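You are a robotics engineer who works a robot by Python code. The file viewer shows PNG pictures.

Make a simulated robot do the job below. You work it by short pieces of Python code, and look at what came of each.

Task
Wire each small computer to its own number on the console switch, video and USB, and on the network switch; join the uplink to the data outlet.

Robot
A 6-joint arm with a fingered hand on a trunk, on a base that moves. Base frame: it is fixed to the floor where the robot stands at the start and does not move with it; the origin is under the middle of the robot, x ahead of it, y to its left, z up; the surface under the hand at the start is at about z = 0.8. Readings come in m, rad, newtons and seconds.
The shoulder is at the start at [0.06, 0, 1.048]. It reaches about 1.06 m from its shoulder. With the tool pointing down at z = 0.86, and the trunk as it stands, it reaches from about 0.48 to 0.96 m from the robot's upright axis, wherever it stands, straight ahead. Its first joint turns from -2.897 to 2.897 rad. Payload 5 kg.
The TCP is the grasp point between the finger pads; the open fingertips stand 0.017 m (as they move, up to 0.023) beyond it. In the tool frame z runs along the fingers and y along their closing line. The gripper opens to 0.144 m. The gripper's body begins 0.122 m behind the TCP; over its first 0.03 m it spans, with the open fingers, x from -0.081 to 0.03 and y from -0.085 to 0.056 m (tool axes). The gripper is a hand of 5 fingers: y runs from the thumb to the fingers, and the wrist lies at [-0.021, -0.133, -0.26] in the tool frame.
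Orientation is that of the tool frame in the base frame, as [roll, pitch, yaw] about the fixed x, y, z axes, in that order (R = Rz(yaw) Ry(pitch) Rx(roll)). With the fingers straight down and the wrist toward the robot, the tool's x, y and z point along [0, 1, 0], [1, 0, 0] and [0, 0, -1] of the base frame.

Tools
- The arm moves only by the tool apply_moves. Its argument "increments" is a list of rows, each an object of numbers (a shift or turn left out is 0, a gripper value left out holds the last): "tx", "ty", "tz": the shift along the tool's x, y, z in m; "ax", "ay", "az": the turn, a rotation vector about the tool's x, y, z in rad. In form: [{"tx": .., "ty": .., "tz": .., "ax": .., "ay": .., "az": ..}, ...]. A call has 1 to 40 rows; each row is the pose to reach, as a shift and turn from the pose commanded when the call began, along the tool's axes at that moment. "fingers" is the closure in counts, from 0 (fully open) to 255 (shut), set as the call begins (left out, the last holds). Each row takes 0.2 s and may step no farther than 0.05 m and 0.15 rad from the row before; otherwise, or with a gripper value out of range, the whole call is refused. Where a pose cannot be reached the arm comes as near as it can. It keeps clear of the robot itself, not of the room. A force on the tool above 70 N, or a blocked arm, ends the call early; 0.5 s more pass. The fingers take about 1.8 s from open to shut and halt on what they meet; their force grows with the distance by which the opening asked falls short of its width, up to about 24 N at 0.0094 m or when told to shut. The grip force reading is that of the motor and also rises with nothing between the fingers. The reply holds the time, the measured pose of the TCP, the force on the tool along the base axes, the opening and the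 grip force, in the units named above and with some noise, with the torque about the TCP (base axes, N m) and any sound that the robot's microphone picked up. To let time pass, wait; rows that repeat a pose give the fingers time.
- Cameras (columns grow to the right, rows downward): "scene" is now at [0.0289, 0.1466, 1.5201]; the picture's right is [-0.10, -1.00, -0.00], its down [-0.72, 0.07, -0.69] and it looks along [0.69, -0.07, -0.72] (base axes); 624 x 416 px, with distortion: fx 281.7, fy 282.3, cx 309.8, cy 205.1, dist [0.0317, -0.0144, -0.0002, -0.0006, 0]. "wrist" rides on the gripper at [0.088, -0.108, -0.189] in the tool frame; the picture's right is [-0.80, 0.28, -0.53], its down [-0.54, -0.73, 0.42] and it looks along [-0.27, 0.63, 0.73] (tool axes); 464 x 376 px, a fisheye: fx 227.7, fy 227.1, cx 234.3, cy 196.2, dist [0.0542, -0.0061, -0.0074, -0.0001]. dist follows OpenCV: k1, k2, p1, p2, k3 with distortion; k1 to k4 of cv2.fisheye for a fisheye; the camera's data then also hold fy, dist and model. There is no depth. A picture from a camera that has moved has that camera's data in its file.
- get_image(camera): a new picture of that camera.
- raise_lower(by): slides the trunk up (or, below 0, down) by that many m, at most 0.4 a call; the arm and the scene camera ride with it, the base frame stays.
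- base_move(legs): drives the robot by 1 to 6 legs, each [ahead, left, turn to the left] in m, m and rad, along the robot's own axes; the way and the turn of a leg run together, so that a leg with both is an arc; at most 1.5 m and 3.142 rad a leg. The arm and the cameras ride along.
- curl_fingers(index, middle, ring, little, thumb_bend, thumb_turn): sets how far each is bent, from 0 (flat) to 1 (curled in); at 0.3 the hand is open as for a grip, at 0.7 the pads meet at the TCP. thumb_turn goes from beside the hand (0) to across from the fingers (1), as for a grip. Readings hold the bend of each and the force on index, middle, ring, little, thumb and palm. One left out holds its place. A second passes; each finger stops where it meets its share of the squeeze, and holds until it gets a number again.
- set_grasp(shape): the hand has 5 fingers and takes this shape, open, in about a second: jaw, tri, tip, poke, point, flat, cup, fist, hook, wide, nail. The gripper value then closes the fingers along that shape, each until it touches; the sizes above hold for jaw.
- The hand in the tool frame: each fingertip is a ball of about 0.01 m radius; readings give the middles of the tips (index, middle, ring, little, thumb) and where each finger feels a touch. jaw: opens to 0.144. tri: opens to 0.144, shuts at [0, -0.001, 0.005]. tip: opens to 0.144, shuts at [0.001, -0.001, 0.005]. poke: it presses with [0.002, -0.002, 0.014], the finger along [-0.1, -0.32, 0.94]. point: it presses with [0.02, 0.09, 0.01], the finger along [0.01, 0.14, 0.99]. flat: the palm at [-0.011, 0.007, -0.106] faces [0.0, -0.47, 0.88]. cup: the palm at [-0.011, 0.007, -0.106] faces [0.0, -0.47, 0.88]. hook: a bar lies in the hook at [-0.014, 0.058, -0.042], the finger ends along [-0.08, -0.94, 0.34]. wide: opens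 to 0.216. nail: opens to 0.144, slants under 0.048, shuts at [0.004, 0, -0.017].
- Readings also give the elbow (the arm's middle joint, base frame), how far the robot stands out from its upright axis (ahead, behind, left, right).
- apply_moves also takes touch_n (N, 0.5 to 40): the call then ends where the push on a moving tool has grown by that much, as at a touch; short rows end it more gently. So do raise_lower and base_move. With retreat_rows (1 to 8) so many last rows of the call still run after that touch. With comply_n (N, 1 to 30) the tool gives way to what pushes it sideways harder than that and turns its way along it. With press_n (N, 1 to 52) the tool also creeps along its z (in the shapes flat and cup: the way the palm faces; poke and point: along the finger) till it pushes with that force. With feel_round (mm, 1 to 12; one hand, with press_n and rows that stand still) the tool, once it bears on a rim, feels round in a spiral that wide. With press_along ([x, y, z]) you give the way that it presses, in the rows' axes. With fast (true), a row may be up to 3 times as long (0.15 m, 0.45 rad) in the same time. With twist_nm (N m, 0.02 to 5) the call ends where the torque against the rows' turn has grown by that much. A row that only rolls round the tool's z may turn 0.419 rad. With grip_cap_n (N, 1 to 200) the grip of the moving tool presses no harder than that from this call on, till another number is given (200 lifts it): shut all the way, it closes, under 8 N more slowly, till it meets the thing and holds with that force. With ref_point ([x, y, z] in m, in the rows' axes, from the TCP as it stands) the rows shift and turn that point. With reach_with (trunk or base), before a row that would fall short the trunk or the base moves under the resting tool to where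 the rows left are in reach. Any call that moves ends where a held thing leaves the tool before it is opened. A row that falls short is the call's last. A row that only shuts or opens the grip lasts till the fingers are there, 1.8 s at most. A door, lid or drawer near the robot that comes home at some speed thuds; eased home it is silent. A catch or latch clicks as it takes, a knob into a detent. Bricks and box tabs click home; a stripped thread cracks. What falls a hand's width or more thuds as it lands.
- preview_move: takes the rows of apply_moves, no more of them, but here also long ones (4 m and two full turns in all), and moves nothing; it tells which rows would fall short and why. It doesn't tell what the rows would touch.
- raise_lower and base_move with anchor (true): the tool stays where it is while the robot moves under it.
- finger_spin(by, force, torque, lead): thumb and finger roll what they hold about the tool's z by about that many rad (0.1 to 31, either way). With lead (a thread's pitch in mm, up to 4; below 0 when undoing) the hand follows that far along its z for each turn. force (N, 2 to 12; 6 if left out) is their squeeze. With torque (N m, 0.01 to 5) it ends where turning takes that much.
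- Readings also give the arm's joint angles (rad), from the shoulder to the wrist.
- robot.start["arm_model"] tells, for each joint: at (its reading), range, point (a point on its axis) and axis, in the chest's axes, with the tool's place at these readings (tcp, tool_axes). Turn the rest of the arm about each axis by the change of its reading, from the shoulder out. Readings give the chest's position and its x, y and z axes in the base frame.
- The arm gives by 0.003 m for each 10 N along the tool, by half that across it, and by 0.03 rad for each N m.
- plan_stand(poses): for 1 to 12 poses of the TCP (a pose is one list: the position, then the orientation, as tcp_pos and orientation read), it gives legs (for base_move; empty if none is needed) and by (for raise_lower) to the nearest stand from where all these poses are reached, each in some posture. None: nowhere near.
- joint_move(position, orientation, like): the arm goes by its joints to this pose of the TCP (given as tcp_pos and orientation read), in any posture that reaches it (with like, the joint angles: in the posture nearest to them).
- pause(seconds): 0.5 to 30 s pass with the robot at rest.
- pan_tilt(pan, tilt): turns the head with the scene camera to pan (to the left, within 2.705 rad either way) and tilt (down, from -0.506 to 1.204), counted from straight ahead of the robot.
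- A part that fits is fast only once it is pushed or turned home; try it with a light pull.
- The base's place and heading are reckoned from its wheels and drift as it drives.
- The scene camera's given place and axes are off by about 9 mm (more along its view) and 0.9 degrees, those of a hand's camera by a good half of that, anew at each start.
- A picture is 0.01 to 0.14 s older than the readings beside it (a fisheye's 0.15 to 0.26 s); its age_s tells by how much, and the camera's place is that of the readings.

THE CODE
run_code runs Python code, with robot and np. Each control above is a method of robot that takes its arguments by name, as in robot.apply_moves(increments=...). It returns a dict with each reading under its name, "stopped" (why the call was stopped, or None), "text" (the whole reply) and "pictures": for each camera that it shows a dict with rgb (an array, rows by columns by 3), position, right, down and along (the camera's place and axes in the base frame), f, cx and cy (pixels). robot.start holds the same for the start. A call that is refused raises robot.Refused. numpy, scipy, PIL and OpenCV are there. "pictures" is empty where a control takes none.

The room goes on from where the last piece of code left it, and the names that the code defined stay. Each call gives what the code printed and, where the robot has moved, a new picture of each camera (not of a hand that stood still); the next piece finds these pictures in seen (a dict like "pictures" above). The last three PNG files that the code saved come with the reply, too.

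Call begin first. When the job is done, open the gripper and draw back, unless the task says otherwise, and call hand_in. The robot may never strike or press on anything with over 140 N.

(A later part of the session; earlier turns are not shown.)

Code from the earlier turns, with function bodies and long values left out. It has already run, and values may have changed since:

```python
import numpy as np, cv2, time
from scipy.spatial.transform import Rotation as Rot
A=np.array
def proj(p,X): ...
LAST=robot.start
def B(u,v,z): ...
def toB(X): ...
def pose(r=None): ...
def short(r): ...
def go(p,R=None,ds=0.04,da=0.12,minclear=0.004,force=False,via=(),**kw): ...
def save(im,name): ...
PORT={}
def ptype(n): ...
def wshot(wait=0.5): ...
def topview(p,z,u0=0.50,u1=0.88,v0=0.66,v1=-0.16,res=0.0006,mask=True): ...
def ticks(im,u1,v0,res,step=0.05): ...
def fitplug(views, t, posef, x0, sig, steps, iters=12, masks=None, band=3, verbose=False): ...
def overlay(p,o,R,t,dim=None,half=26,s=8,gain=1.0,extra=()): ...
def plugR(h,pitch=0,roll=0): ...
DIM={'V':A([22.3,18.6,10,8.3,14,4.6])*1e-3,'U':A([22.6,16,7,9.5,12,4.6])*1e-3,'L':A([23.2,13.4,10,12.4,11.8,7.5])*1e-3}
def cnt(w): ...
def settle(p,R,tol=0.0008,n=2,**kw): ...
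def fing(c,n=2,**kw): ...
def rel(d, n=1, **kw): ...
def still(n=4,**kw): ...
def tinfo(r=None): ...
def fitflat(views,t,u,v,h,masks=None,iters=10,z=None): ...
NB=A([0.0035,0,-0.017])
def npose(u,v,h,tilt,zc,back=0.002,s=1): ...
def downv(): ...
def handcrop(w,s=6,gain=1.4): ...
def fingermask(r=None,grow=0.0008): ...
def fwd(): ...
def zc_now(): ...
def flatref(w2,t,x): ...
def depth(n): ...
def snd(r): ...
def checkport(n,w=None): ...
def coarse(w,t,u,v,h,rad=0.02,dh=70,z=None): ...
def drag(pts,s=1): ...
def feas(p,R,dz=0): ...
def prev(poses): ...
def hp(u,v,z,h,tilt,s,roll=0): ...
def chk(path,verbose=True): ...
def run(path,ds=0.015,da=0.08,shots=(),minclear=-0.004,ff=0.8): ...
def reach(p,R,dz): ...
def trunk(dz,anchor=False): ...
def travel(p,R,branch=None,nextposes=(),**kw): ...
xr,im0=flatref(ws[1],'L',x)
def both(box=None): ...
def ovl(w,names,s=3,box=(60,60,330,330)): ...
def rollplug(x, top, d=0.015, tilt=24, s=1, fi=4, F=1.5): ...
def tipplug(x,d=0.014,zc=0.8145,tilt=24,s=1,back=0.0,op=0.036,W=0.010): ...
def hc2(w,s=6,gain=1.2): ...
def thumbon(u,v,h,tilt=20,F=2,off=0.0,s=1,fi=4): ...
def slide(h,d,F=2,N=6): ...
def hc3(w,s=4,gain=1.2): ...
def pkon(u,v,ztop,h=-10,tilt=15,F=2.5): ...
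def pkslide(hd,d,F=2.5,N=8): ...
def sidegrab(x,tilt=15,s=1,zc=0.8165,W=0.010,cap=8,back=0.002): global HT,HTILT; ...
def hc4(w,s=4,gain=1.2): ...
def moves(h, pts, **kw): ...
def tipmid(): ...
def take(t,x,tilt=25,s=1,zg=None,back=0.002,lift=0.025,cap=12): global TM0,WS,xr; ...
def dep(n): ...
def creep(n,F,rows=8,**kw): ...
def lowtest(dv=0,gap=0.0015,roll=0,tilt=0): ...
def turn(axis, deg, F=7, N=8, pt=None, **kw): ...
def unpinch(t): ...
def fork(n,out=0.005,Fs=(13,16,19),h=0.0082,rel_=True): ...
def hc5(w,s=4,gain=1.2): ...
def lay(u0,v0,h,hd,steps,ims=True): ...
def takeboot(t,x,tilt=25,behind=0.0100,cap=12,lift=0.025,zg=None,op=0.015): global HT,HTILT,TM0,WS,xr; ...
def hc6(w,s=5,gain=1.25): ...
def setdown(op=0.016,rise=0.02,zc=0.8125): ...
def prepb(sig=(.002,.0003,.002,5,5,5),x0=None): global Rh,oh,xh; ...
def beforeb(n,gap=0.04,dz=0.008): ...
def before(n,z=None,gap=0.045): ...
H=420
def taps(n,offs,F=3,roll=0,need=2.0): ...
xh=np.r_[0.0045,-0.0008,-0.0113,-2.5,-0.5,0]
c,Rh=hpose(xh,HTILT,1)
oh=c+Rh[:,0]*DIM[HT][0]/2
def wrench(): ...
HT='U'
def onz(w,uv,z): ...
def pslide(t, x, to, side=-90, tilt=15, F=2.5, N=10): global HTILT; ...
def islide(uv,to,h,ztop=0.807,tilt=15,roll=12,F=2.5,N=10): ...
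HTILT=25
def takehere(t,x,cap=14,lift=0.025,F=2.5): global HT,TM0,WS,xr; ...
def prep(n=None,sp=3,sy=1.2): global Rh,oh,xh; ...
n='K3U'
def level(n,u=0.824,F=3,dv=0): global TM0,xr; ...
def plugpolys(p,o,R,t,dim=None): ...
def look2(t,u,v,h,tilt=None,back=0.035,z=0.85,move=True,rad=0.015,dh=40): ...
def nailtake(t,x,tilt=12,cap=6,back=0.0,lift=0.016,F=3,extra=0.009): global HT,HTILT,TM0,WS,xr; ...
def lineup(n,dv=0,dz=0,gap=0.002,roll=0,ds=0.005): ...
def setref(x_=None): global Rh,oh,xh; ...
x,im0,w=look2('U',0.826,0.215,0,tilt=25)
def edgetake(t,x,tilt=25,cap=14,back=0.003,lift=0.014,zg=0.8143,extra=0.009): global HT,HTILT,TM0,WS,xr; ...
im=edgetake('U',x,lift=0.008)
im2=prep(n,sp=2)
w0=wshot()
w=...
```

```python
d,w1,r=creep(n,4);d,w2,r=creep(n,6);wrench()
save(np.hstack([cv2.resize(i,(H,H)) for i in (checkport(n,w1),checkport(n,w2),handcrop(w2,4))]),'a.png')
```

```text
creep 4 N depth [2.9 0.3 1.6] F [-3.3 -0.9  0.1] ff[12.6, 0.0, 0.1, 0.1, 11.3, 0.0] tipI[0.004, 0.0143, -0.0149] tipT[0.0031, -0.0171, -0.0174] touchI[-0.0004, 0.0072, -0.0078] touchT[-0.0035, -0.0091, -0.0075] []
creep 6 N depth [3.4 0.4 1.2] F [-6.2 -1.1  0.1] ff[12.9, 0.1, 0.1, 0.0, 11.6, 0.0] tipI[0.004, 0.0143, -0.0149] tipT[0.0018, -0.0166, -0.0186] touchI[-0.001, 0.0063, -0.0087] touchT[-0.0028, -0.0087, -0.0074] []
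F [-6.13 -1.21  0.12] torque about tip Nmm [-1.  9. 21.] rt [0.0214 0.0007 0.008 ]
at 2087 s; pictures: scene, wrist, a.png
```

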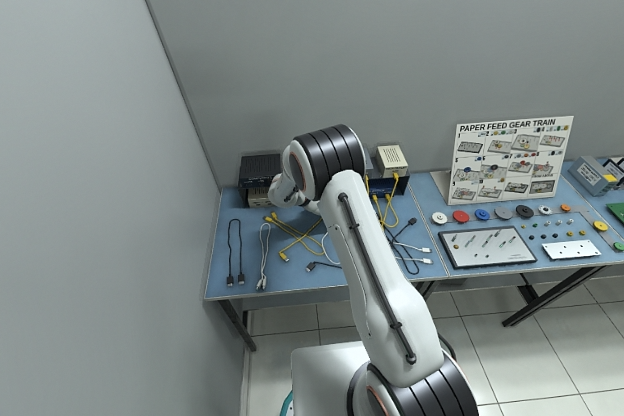

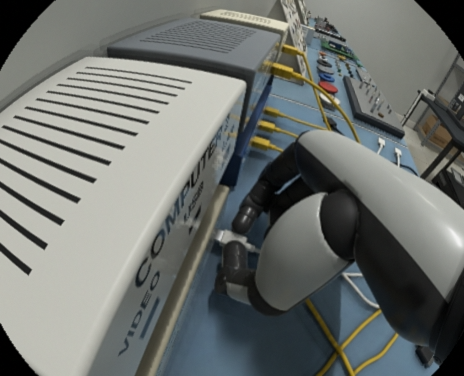

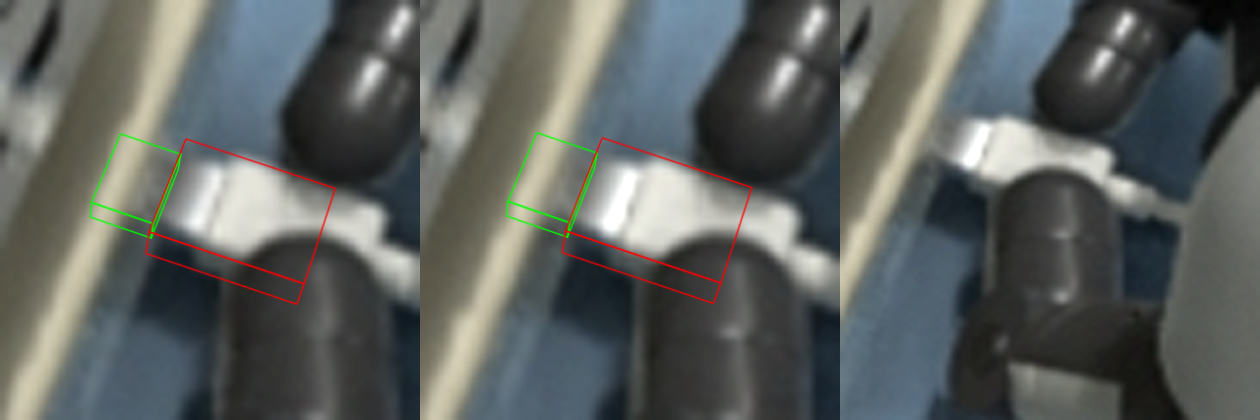

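```python
d,w1,r=turn(0,-2.5,5);d,w2,r=turn(0,5,5);wrench()
save(np.hstack([cv2.resize(i,(H,H)) for i in (checkport(n,w1),checkport(n,w2),handcrop(w2,4))]),'a.png')
```

```text
turn 0 -2.5 depth [ 4.  -0.   0.3] F [-4.  -0.5 -0.2] ff[12.6, 0.0, 0.0, 0.1, 11.6, 0.0] tipI[0.004, 0.0143, -0.0149] tipT[0.0042, -0.0165, -0.0184] touchI[-0.0012, 0.0067, -0.007] touchT[-0.0015, -0.009, -0.0061] []
turn 0 5 depth [5.5 0.3 0.8] F [-4.9 -0.8  0.7] ff[13.5, 0.1, 0.0, 0.0, 11.8, 0.0] tipI[0.0041, 0.014, -0.0159] tipT[0.0032, -0.0166, -0.0179] touchI[-0.0008, 0.0069, -0.0084] touchT[-0.0019, -0.009, -0.0065] []
F [-4.99 -0.87  0.7 ] torque about tip Nmm [-29.  21. -10.] rt [0.0215 0.0004 0.0079]
at 2095 s; pictures: scene, wrist, a.png
```

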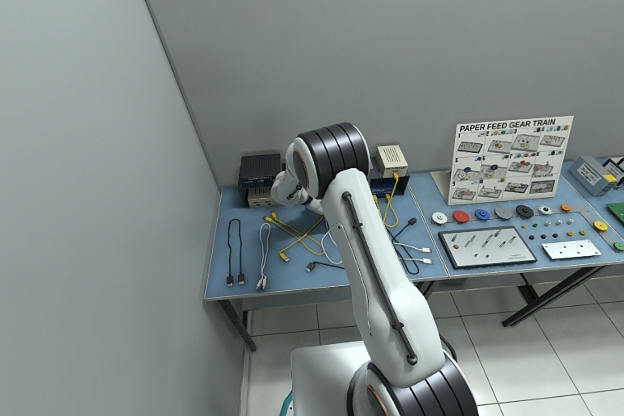

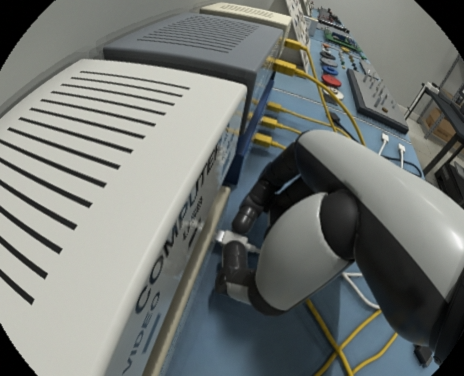

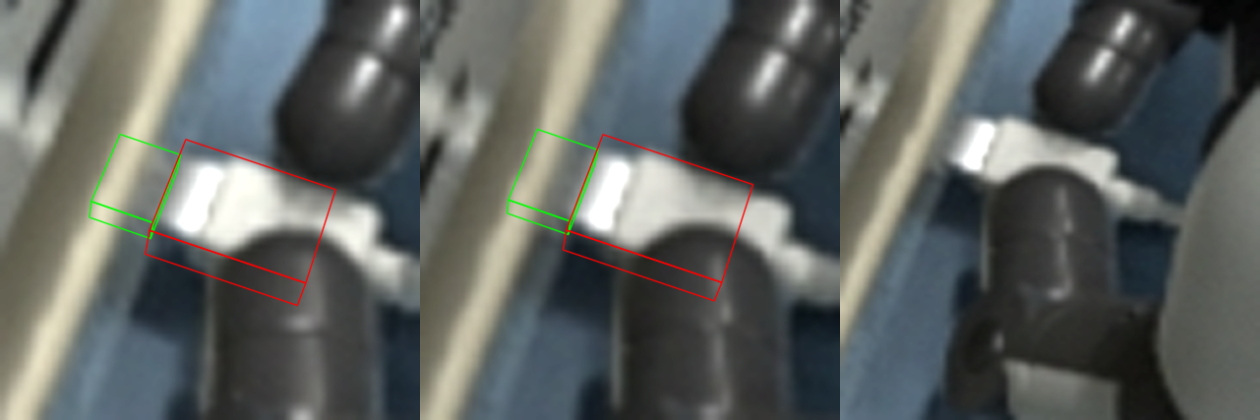

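```python
d,w1,r=turn(0,-2.5,7);d,w2,r=creep(n,10);wrench()
save(np.hstack([cv2.resize(i,(H,H)) for i in (checkport(n,w1),checkport(n,w2),handcrop(w2,4))]),'a.png')
```

```text
turn 0 -2.5 depth [6.1 0.5 0.3] F [-7.6 -1.2  0.1] ff[13.6, 0.1, 0.1, 0.0, 11.9, 0.0] tipI[0.004, 0.0143, -0.0152] tipT[0.0032, -0.0166, -0.0179] touchI[-0.0007, 0.0073, -0.0083] touchT[-0.0031, -0.0086, -0.0075] []
creep 10 N depth [13.6  0.5  0.6] F [-4.9 -0.7  0.5] ff[12.6, 0.1, 0.0, 0.0, 11.5, 0.1] tipI[0.004, 0.0143, -0.0152] tipT[0.0032, -0.0166, -0.0179] touchI[-0.0016, 0.0066, -0.0066] touchT[-0.0033, -0.0088, -0.0073] []
F [-4.87 -0.59  0.67] torque about tip Nmm [ 5. 28. -7.] rt [0.0214 0.0007 0.008 ]
at 2102 s; pictures: scene, wrist, a.png
```

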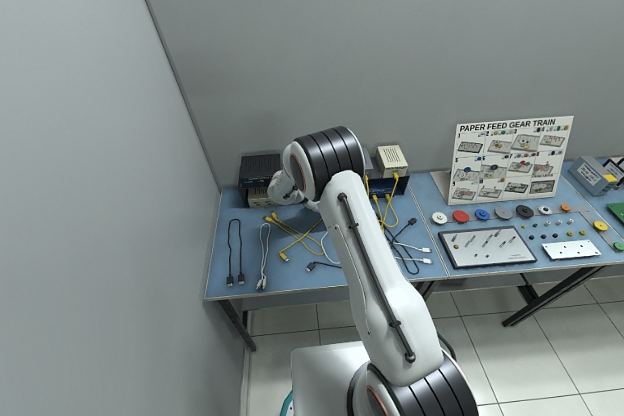

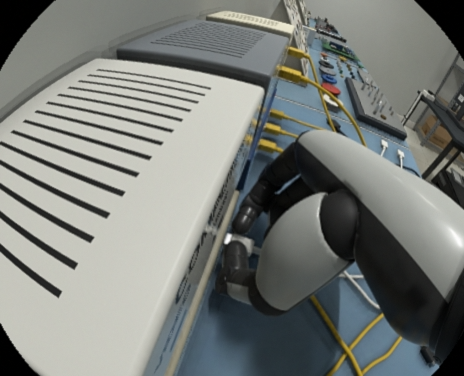

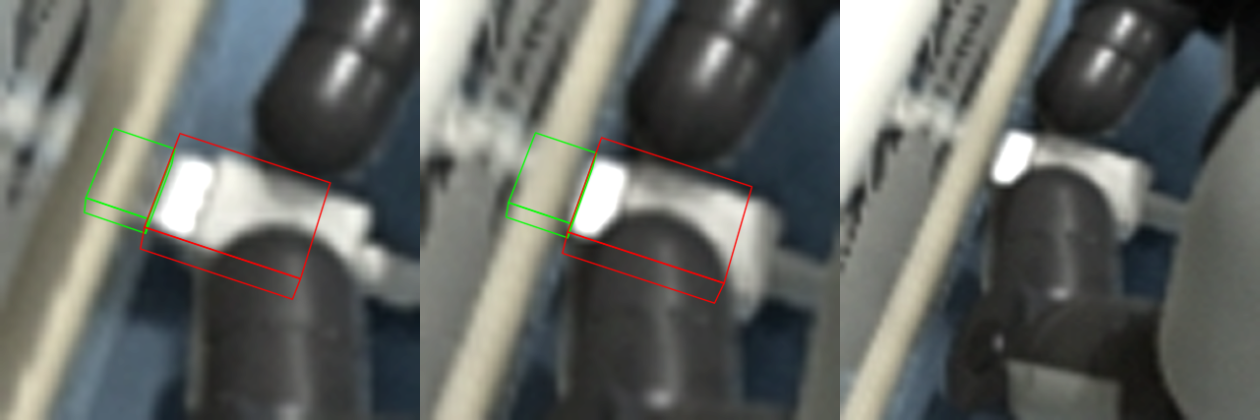

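```python
still(4,press_n=1,press_along=fwd());w=wshot();print(short(LAST),tinfo())
def zoomport(n,w,half=26,s=14,gain=1.2,out=0):
    t=ptype(n);return overlay(w,PORT[n]+B(-out,0,0),plugR(0),t,gain=gain,half=half,s=s)
save(zoomport(n,w,out=0.006),'a.png')
```

```text
B[0.855  0.217  0.8119] F[-0.7  0.6 -0.2] w0.0086 ff5.7 st=None  ff[5.0, 0.1, 0.0, 0.0, 5.6, 0.0] tipI[0.0051, 0.0139, -0.015] tipT[0.0038, -0.0175, -0.0172] touchI[-0.001, 0.0071, -0.0076] touchT[-0.0014, -0.0086, -0.0059]
at 2104 s; pictures: scene, wrist, a.png
```

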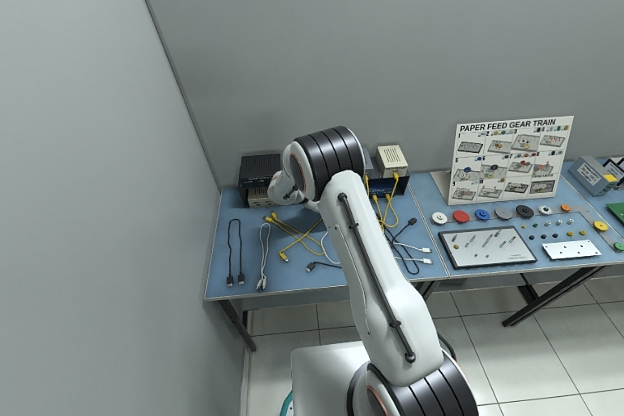

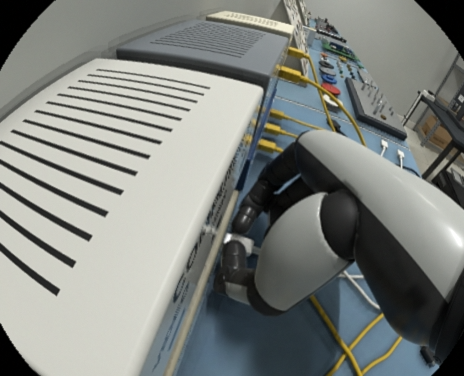

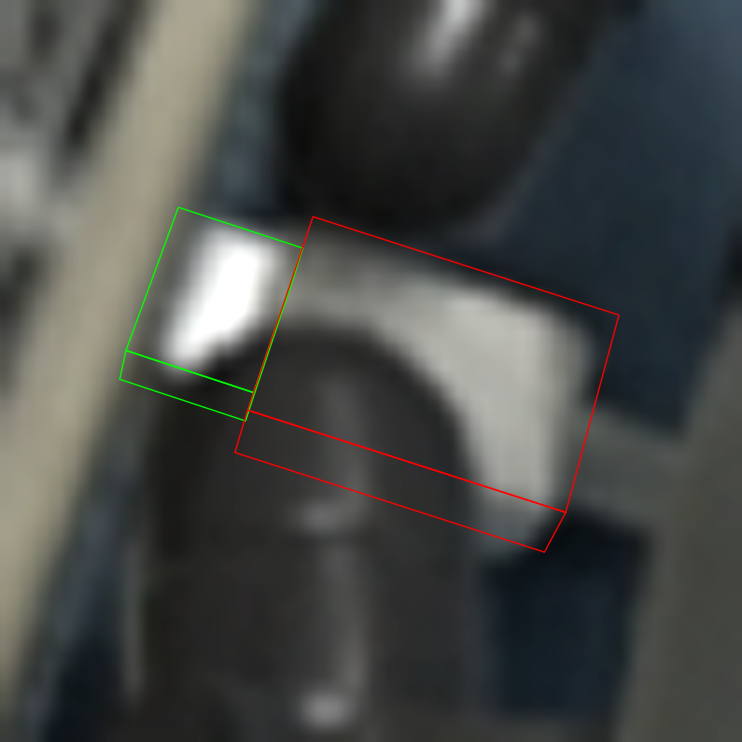

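```python
moves(0,[(0,0,0)]*4,fingers=cnt(0.018),grip_cap_n=200);print(short(LAST),tinfo());w1=wshot()
rel([-0.027,0,0.001],n=8,touch_n=3);print(short(LAST),tinfo());w=wshot()
save(np.hstack([zoomport(n,w1,out=0.005,s=10),zoomport(n,w,out=0.005,s=10)]),'a.png')
```

```text
B[0.855  0.2168 0.8119] F[-0.1 -0.3 -0.1] w0.0173 ff0.0 st=None  ff[0.0, 0.0, 0.1, 0.1, 0.0, 0.0] tipI[0.0042, 0.0199, -0.0151] tipT[0.0026, -0.0198, -0.0183] touchINone touchTNone
B[0.8265 0.2168 0.8161] F[-0.1 -0.3 -0.2] w0.0173 ff0.0 st=None  ff[0.1, 0.0, 0.0, 0.0, 0.0, 0.1] tipI[0.0042, 0.0199, -0.0151] tipT[0.0026, -0.0198, -0.0183] touchINone touchTNone
at 2108 s; pictures: scene, wrist, a.png
```

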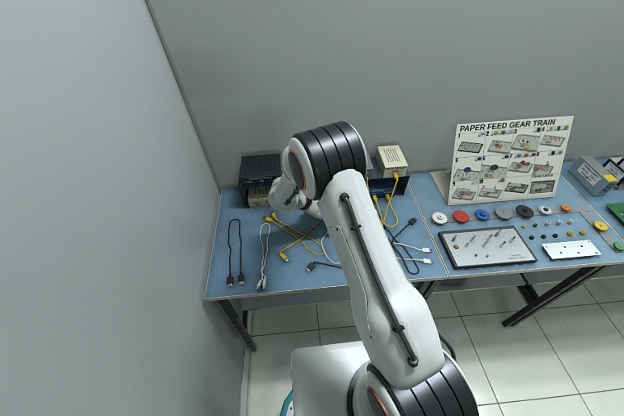

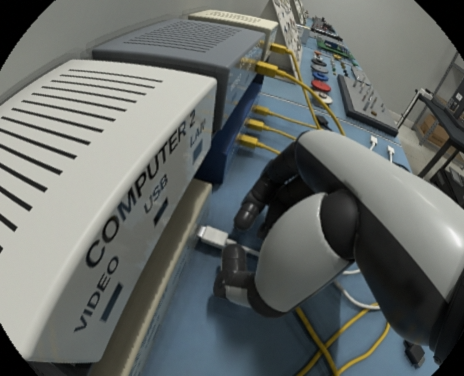

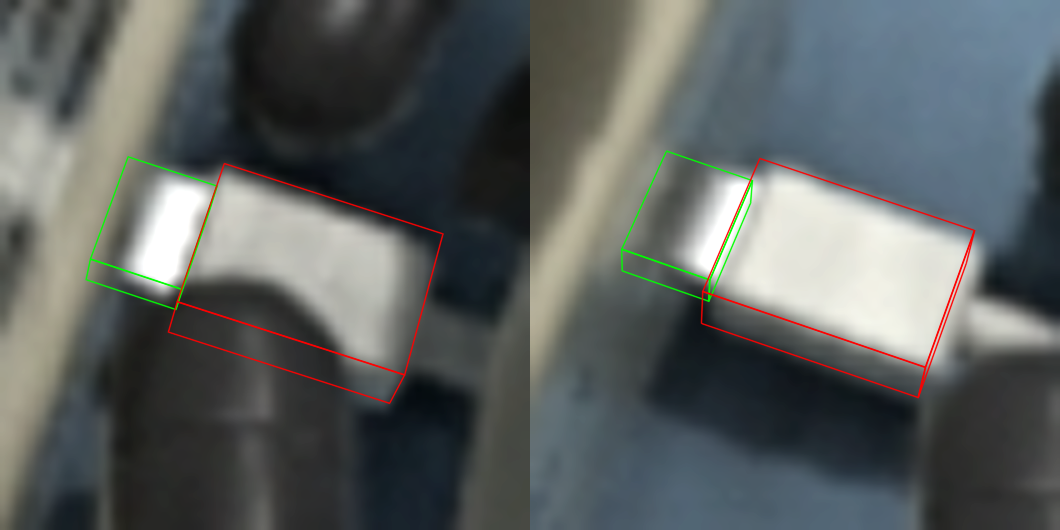

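```python
got,im=fork(n,out=0.007,Fs=(9,12,15),h=0.006);print(got);save(im,'a.png')
```

```text
boot B[0.8258 0.2154 0.8093] F[-0.5 -0.8  0.1] w0.0002 ff4.8 st=None  ff[0.0, 0.0, 0.1, 0.0, 0.0, 0.0] tipI[0.0057, 0.0066, -0.0163] tipT[0.0032, -0.0107, -0.019] touchINone touchTNone
9 ball u 0.8418 B[0.8459 0.2151 0.8118] F[-0.2 -0.8  1.2] w0.0002 ff3.8 st=None  ff[0.0, 0.1, 0.1, 0.1, 0.1, 0.0] tipI[0.0057, 0.0066, -0.0163] tipT[0.0031, -0.0109, -0.0179] touchINone touchTNone []
12 ball u 0.8513 B[0.8554 0.2147 0.8115] F[-10.9  -0.2   0.9] w0.0002 ff8.1 st=None  ff[0.0, 0.1, 0.0, 0.0, 0.0, 0.1] tipI[0.0063, 0.0058, -0.0161] tipT[0.0024, -0.0105, -0.0183] touchINone touchTNone []
15 ball u 0.8512 B[0.8557 0.2144 0.8113] F[-13.8  -0.2   0.5] w0.0002 ff8.4 st=None  ff[20.1, 0.1, 0.0, 0.0, 0.0, 0.0] tipI[0.0061, 0.0051, -0.0164] tipT[0.0024, -0.0105, -0.0183] touchI[0.0094, 0.0007, -0.0108] touchTNone []
False
at 2121 s; pictures: scene, wrist, a.png
```

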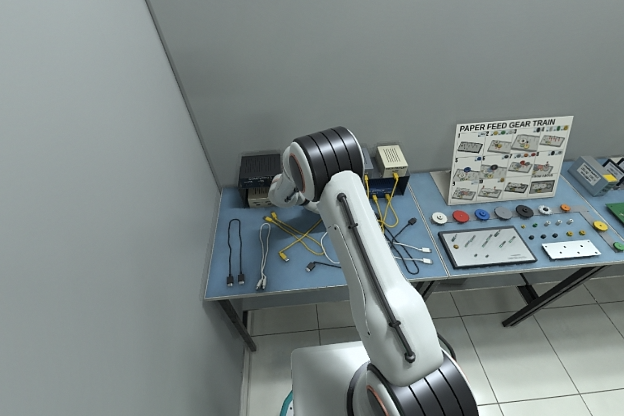

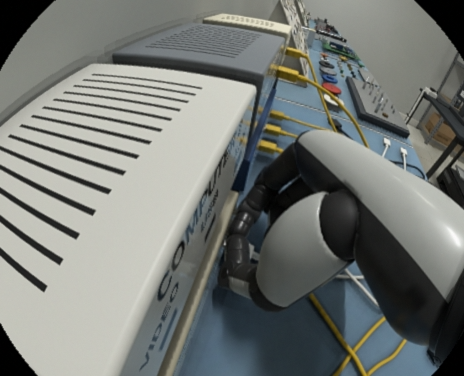

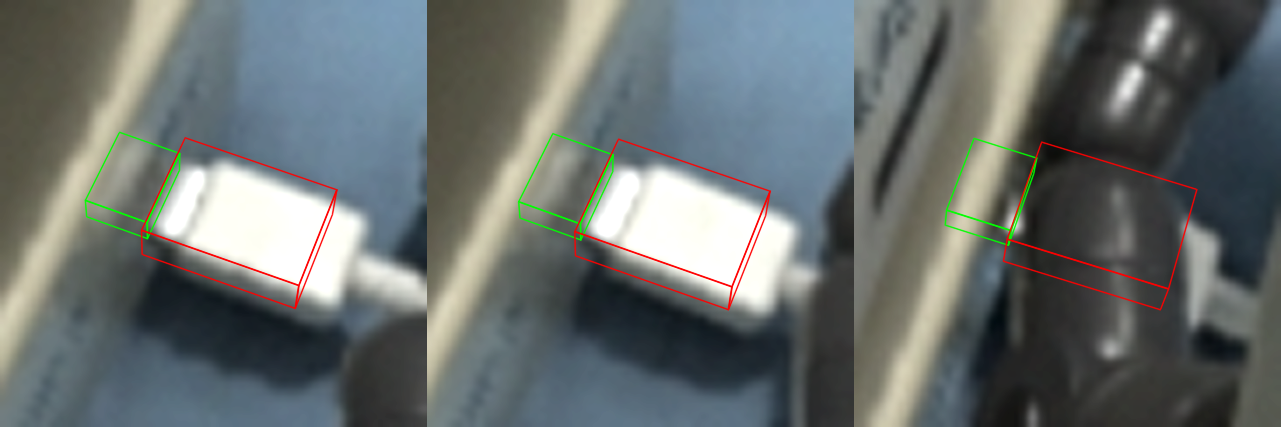

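```python
still(3,press_n=1,press_along=fwd());rel([-0.003,0,0.012],n=4);rel([-0.035,0,0.003],n=4);w=wshot()
save(zoomport(n,w,out=0.005,s=10,half=32),'a.png')
```

```text
at 2125 s; pictures: scene, wrist, a.png
```

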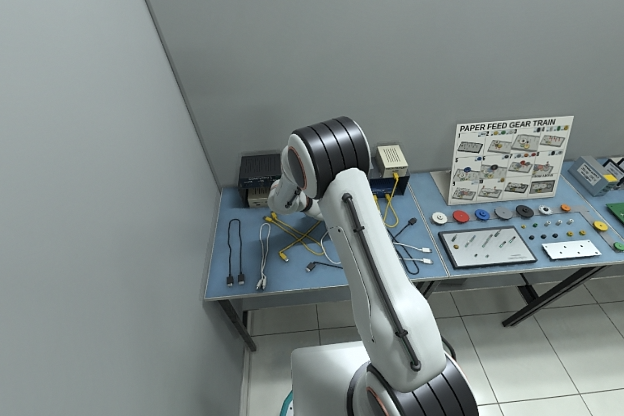

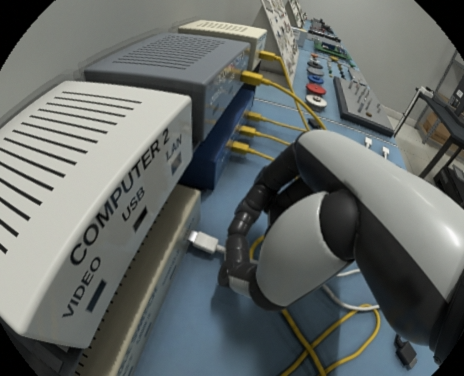

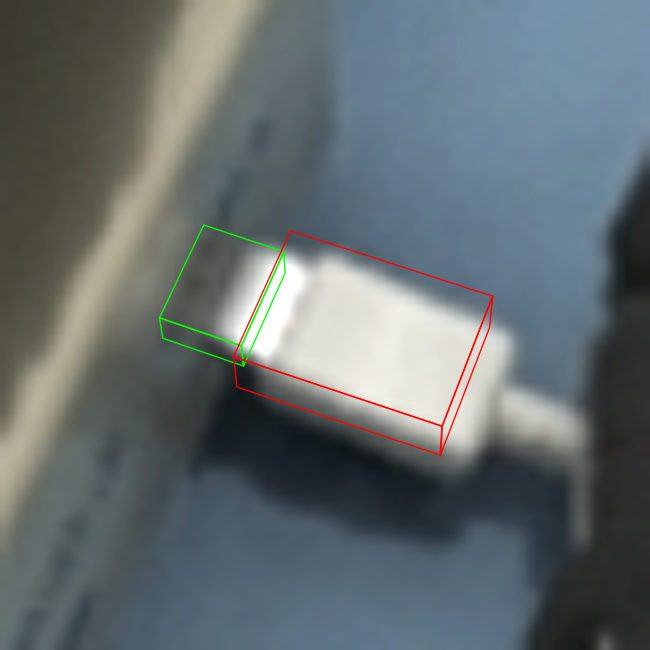

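```python
def Rypr(y,p,r=0): return plugR(0)@Rot.from_euler('ZYX',[y,-p,r],degrees=True).as_matrix()
def fitport(n,ws,x0=(0.007,0,8),sig=(.004,4,15)):
    # x: body front out of the face, yaw, pitch (nose up); the axis passes through the port's middle 1.5 mm inside
    t=ptype(n)
    def pf(x,k):
        R=Rypr(x[1],x[2]);return PORT[n]+B(0.0015,0,0)-R[:,0]*(x[0]+0.0015),R,None
    ms=[]
    for w in ws:
        m=fingermask().copy();q=proj(w,A([PORT[n]+B(0,0.03,0.003),PORT[n]+B(0,-0.03,0.003),PORT[n]+B(0.04,-0.03,0.003),PORT[n]+B(0.04,0.03,0.003)]))
        cv2.fillConvexPoly(m,np.round(q).astype(np.int32),255);ms.append(m)
    x,sd=fitplug(ws,t,pf,x0,sig,[.0004,2,2],iters=12,masks=ms);o,R,_=pf(x,0);c=toB(o-R[:,0]*DIM[t][0]/2)
    print('out %.1f yaw %.1f pitch %.1f'%(x[0]*1000,x[1],x[2]),np.round(sd*[1000,1,1],1),'centre',c)
    return x,c,overlay(ws[-1],o,R,t,gain=1.2,half=30,s=8)
fing(cnt(0.036),n=5,grip_cap_n=200);w1=wshot()
xp,c,im=fitport(n,[w1]);save(im,'a.png')
```

```text
out 8.1 yaw -0.4 pitch 8.7 [0.1 0.5 1. ] centre [0.8433 0.2174 0.8164]
at 2127 s; pictures: scene, wrist, a.png
```

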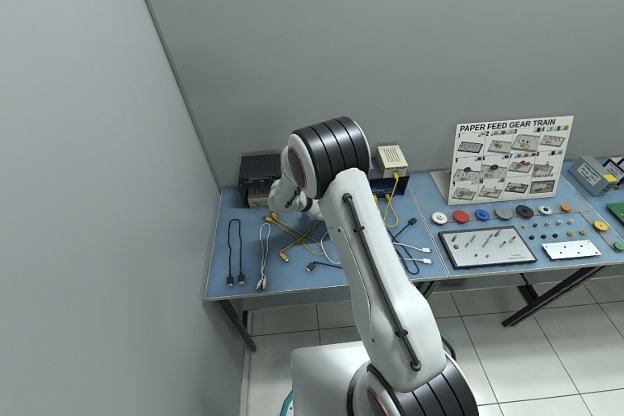

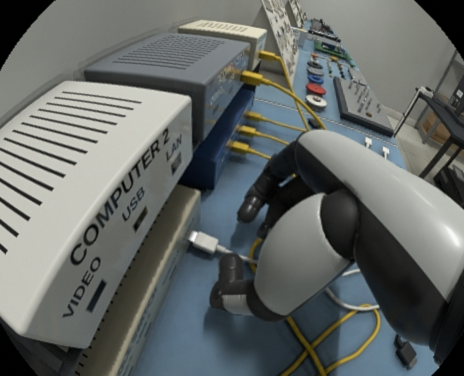

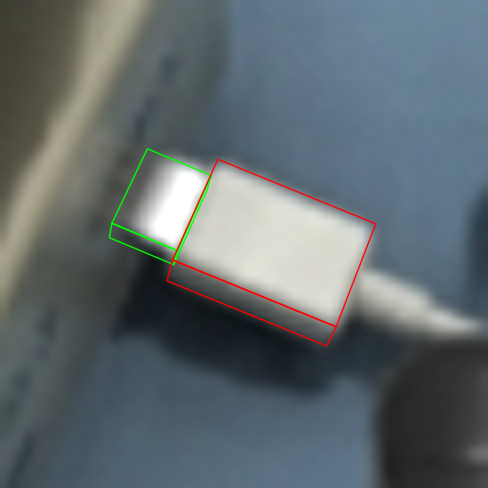

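```python
def regrip(n,xp,c,back=0.005,dz=0.0,cap=20,extra=0.008):
    global HT,HTILT,xr,TM0,oh,Rh
    t=ptype(n);HT=t;R_=Rypr(xp[1],xp[2]);X=B(*c)-R_[:,0]*back;b=toB(X)
    p,R=npose(b[0],b[1]-0.001,xp[1],HTILT,b[2]+dz,back=0)
    go(p+B(-0.002,0,0.016),R,fingers=cnt(DIM[t][1]+extra),grip_cap_n=200,minclear=-0.004);still(2);settle(p+B(0,0,0.016),R)
    rel([0,0,-0.016],n=6,touch_n=2);settle(p,R);print('at',toB(pose()[0]+pose()[1]@NB),b,tinfo());w1=wshot()
    r=still(9,fingers=255,grip_cap_n=cap);print(short(r),tinfo());w2=wshot();TM0=tipmid()
    o=B(*c)+R_[:,0]*DIM[t][0]/2;oh=w2['tR'].T@(o-w2['tp']);Rh=w2['tR'].T@R_
    return np.hstack([zoomport(n,w_,out=xp[0],s=8) for w_ in (w1,w2)])
im=regrip(n,xp,c,cap=18);save(im,'a.png');wrench()
```

```text
at [0.8365 0.2158 0.8161] [0.8384 0.2174 0.8156] ff[0.0, 0.0, 0.0, 0.0, 0.0, 0.0] tipI[0.0038, 0.0217, -0.0155] tipT[0.0032, -0.0224, -0.0177] touchINone touchTNone
B[0.8406 0.2158 0.7992] F[ 0.2 -1.1  0.9] w0.0102 ff18.2 st=None  ff[15.1, 0.0, 0.0, 0.0, 14.7, 0.0] tipI[0.0033, 0.0133, -0.0156] tipT[0.0026, -0.0173, -0.0185] touchI[0.0041, 0.007, -0.0158] touchT[0.0035, -0.0087, -0.0182]
F [ 0.12 -0.62 -0.1 ] torque about tip Nmm [-6. -3. 15.] rt [0.0237 0.0016 0.0206]
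at 2138 s; pictures: scene, wrist, a.png
```

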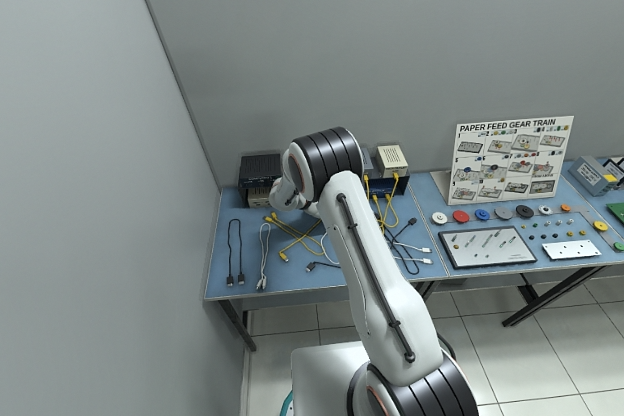

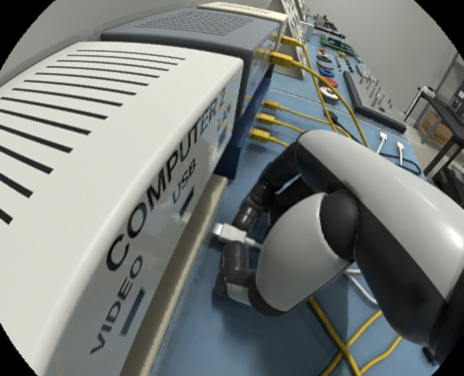

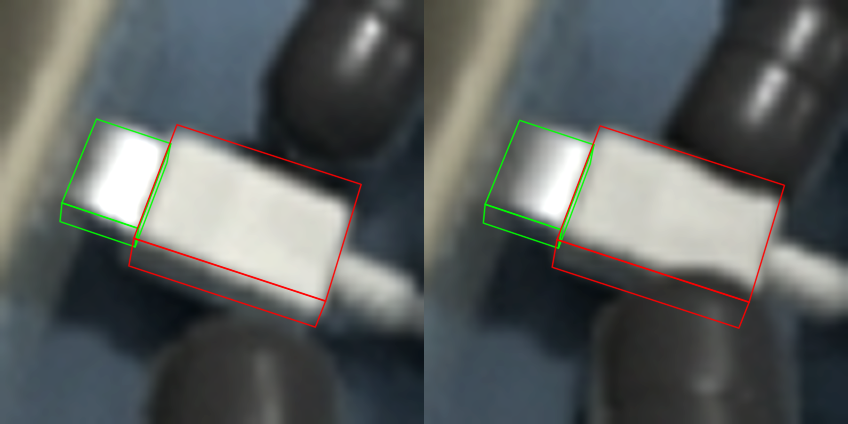

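```python
d,w1,r=turn(1,3,2.5);r=rel([0,0,0.002],n=6,press_n=3,press_along=fwd());w=wshot();xp,c,im=fitport(n,[w],x0=(0.007,0,2));wrench();save(im,'a.png')
```

```text
turn 1 3 depth [ 4.3  0.8 -0.6] F [-2.9 -1.5 -0.3] ff[16.2, 0.0, 0.1, 0.1, 14.5, 0.1] tipI[0.0033, 0.0133, -0.0156] tipT[0.0024, -0.0164, -0.0191] touchI[0.0051, 0.0064, -0.0162] touchT[0.0025, -0.0088, -0.0184] []
out 7.7 yaw -1.4 pitch -5.2 [0.1 0.8 1.4] centre [0.8435 0.2178 0.8214]
F [-2.69 -1.81 -0.9 ] torque about tip Nmm [-26. -10.  34.] rt [0.0247 0.0016 0.0192]
at 2145 s; pictures: scene, wrist, a.png
```

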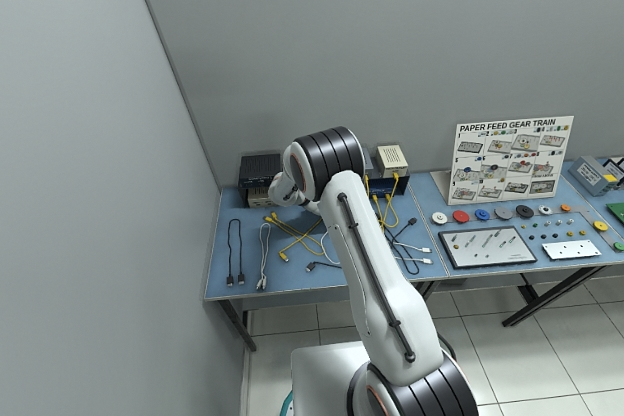

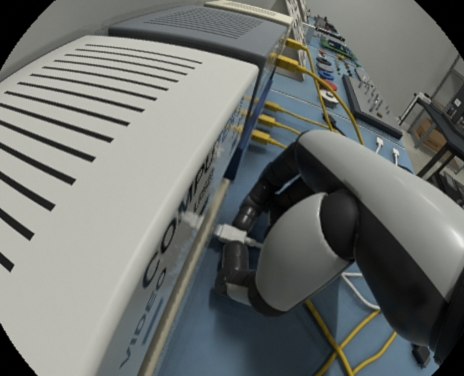

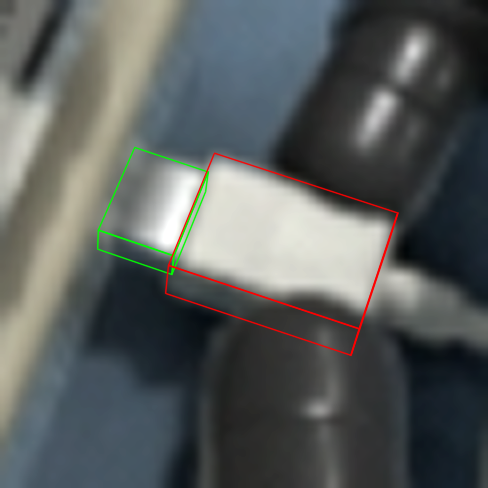

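```python
rel([0,-0.0006,-0.0006]);d,w1,r=turn(0,-2.5,6);d,w1,r=turn(0,4,8);wrench();d,w2,r=turn(0,-1.5,11);wrench()
save(np.hstack([zoomport(n,w_,s=8) for w_ in (w1,w2)]),'a.png')
```

```text
turn 0 -2.5 depth [5.2 0.3 0.2] F [-5.7 -1.2 -0.2] ff[15.9, 0.1, 0.0, 0.0, 15.0, 0.0] tipI[0.0033, 0.0133, -0.0156] tipT[0.0028, -0.0172, -0.0183] touchI[0.0042, 0.0073, -0.0175] touchT[0.003, -0.0094, -0.019] []
turn 0 4 depth [ 5.9 -0.3  0.4] F [-8.5 -0.6 -0.1] ff[16.2, 0.1, 0.0, 0.0, 15.8, 0.1] tipI[0.0033, 0.0133, -0.0156] tipT[0.0021, -0.0171, -0.0189] touchI[0.0043, 0.0072, -0.0172] touchT[0.0034, -0.0093, -0.0194] []
F [-8.41 -0.92 -0.06] torque about tip Nmm [-32.  11. -17.] rt [0.0248 0.0012 0.0192]
turn 0 -1.5 depth [ 6.5 -0.6  0.4] F [-10.3  -0.3  -0.2] ff[15.9, 0.1, 0.1, 0.0, 15.9, 0.0] tipI[0.0033, 0.0133, -0.0156] tipT[0.0021, -0.0171, -0.0189] touchI[0.0043, 0.0072, -0.0177] touchT[0.0026, -0.0087, -0.019] []
F [-10.64  -0.56   0.23] torque about tip Nmm [ 7. 20.  4.] rt [0.0248 0.0016 0.0191]
at 2158 s; pictures: scene, wrist, a.png
```

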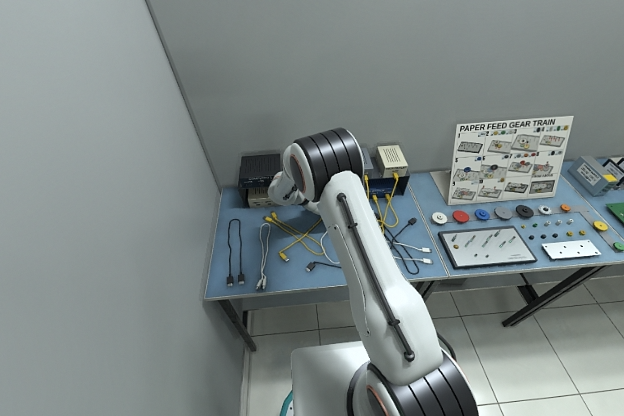

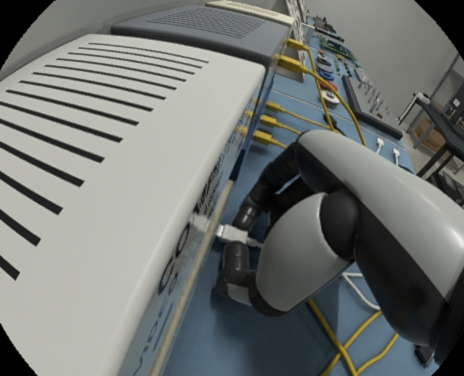

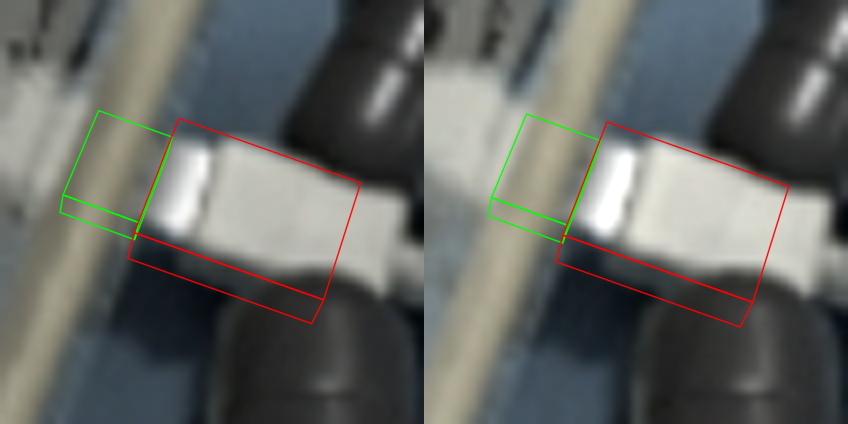

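```python
d,w1,r=turn(2,-1.5,14);wrench();w2=w1
if not snd(r): d,w2,r=creep(n,17);wrench()
save(np.hstack([zoomport(n,w_,s=8) for w_ in (w1,w2)]),'a.png')
```

```text
turn 2 -1.5 depth [ 7.3  0.5 -0.7] F [-13.2  -0.6   0.6] ff[16.2, 0.0, 0.0, 0.1, 15.8, 0.0] tipI[0.0033, 0.0133, -0.0156] tipT[0.0026, -0.0172, -0.0186] touchI[0.0038, 0.0075, -0.0169] touchT[0.0021, -0.0093, -0.0193] []
F [-13.15  -0.95   0.48] torque about tip Nmm [-33.  15.  34.] rt [0.0248 0.001  0.0192]
creep 17 N depth [11.   0.   1.3] F [-13.1   0.5   0.8] ff[15.6, 0.0, 0.1, 0.1, 15.8, 0.0] tipI[0.0033, 0.0133, -0.0156] tipT[0.0026, -0.0172, -0.0186] touchI[0.0036, 0.0073, -0.0151] touchT[0.0026, -0.0088, -0.0195] ['heard: snap']
F [-13.05  -0.04   0.91] torque about tip Nmm [  2.  46. -28.] rt [0.0248 0.0009 0.0192]
at 2167 s; pictures: scene, wrist, a.png
```

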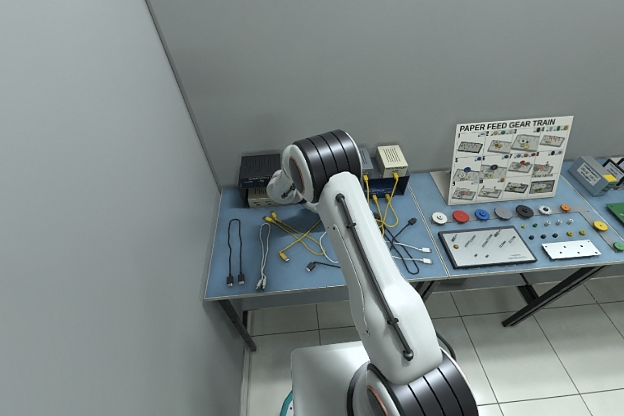

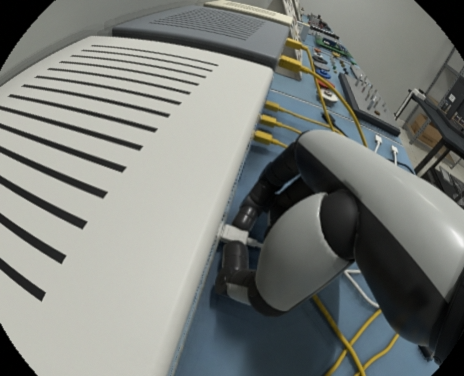

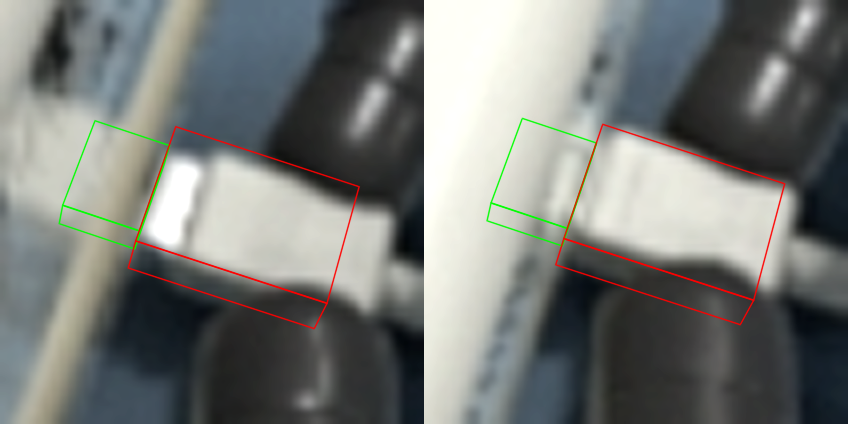

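```python
def release(n,op=0.008):
    t=ptype(n);still(4,press_n=1,press_along=fwd());moves(0,[(0,0,0)]*4,fingers=cnt(DIM[t][1]+op),grip_cap_n=200);print('open',short(LAST),tinfo())
    rel([-0.002,0,0.018],n=4);rel([-0.035,0,0.004],n=3);w=wshot();xp,c,im=fitport(n,[w],x0=(0.002,0,0));return xp,c,im
d,w2,r=creep(n,16);xp,c,im=release(n);save(im,'a.png')
```

```text
creep 16 N depth [12.  -0.1  0.4] F [-16.4   0.1   1.4] ff[15.7, 0.1, 0.0, 0.1, 16.0, 0.1] tipI[0.0033, 0.0133, -0.0156] tipT[0.0026, -0.0172, -0.0186] touchI[0.004, 0.0074, -0.0157] touchT[0.0025, -0.0092, -0.0187] []
open B[0.8494 0.2155 0.8021] F[ 0.2  0.3 -0.1] w0.0250 ff0.0 st=None  ff[0.1, 0.0, 0.1, 0.0, 0.1, 0.0] tipI[0.0024, 0.0226, -0.0159] tipT[0.0039, -0.0233, -0.0184] touchINone touchTNone
out 1.4 yaw -1.0 pitch 0.1 [0.2 0.5 1. ] centre [0.8498 0.2175 0.8196]
at 2175 s; pictures: scene, wrist, a.png
```

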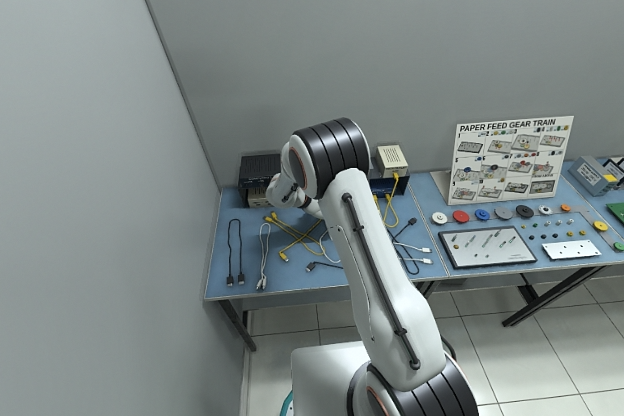

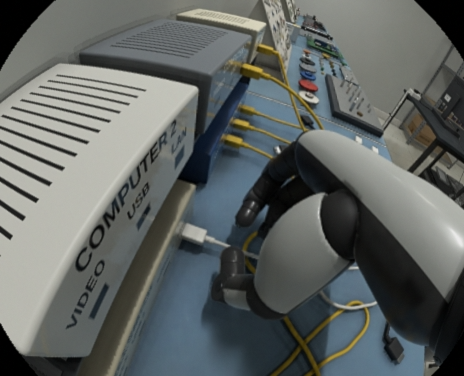

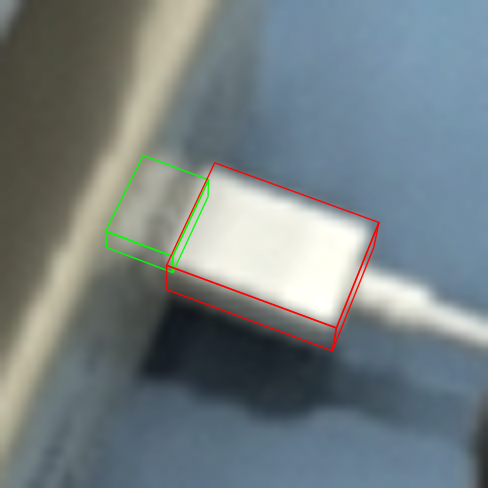

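```python
rel([-0.02,0,0.05],n=3);HTILT=25
travel(*npose(0.765,0.385,45,25,0.86),branch=-1,fingers=cnt(0.036));w=wshot()
xa,(o,Rp)=fitflat([w],'L',*coarse(w,'L',0.80,0.432,55,0.01,25)[0],masks=[fingermask()]);ia=overlay(w,o,Rp,'L',half=40,s=6)
xb,(o,Rp)=fitflat([w],'L',*coarse(w,'L',0.82,0.41,15,0.01,25)[0],masks=[fingermask()]);print(xa,xb)
save(np.hstack([cv2.resize(ia,(600,600)),cv2.resize(ticks(topview(w,0.806,0.69,0.87,0.52,0.34,0.0003),0.87,0.52,0.0003),(600,600))]),'a.png')
```

```text
[ 0.7967  0.4275 58.3679] [ 0.8143  0.407  23.0958]
at 2179 s; pictures: scene, wrist, a.png
```

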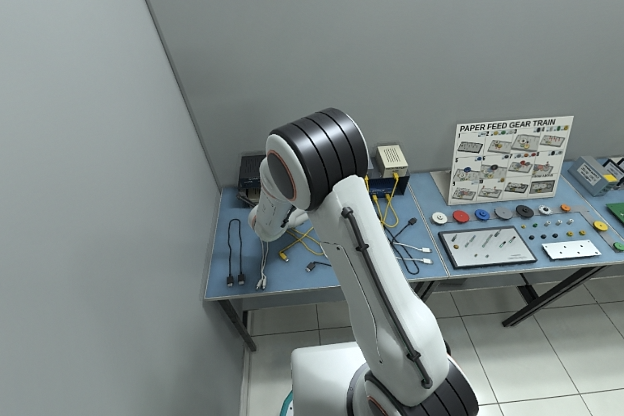

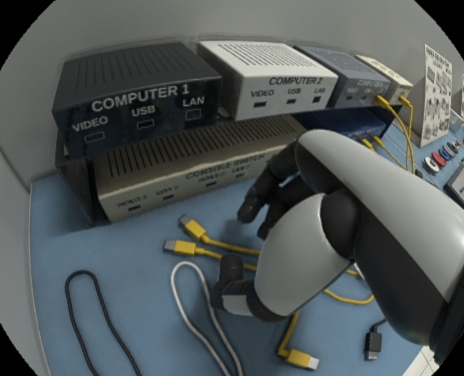

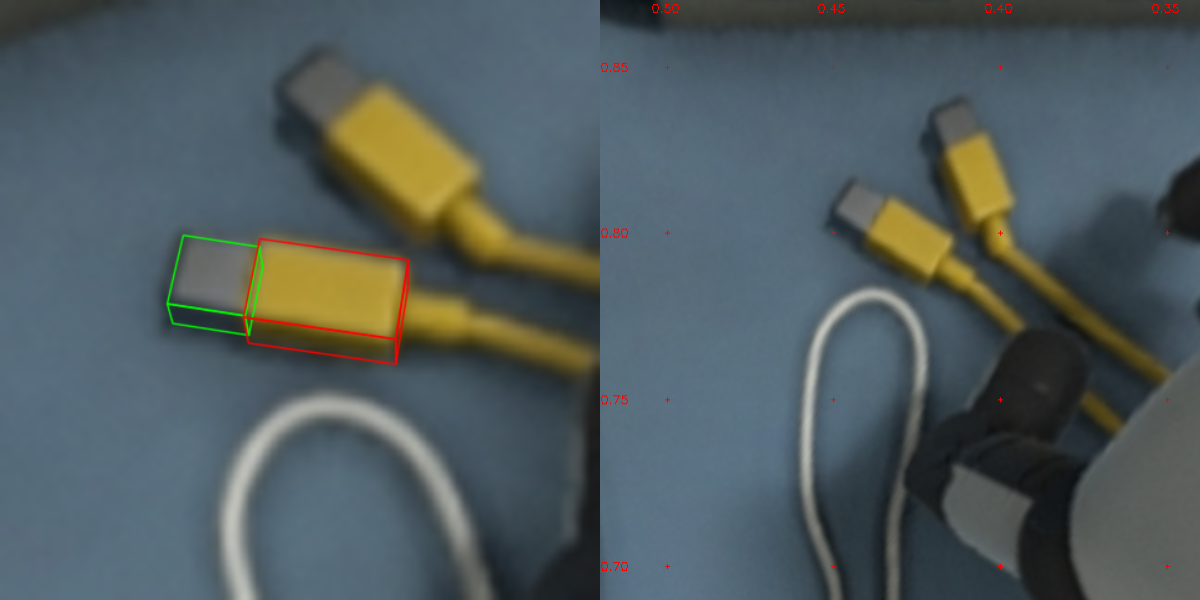

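```python
HT='L';x=xa
p,R=npose(*x,25,0.828,back=-0.010);p=p+plugR(x[2])[:,1]*(-0.001)
go(p,R,fingers=cnt(0.0134+0.004),grip_cap_n=200);still(3);settle(p,R)
rel([0,0,-(zc_now()-0.812)],n=8,touch_n=2.5);still(4,press_n=1.5,press_along=downv());print(zc_now(),tinfo());w0=wshot()
fing(cnt(0.034),n=5);still(4,press_n=1.5,press_along=downv());print(zc_now(),tinfo());w1=wshot()
save(np.hstack([handcrop(w_,5) for w_ in (w0,w1)]),'a.png')
```

```text
0.818595656770299 ff[2.4, 0.0, 0.0, 0.1, 0.0, 0.1] tipI[0.004, 0.0189, -0.0156] tipT[0.0027, -0.0196, -0.0177] touchI[-0.0049, 0.0248, -0.0123] touchTNone
0.8178836939479184 ff[3.3, 0.0, 0.1, 0.0, 0.0, 0.1] tipI[0.0032, 0.0269, -0.016] tipT[0.0029, -0.0279, -0.0173] touchI[0.0092, 0.0772, -0.0518] touchTNone
at 2189 s; pictures: scene, wrist, a.png
```

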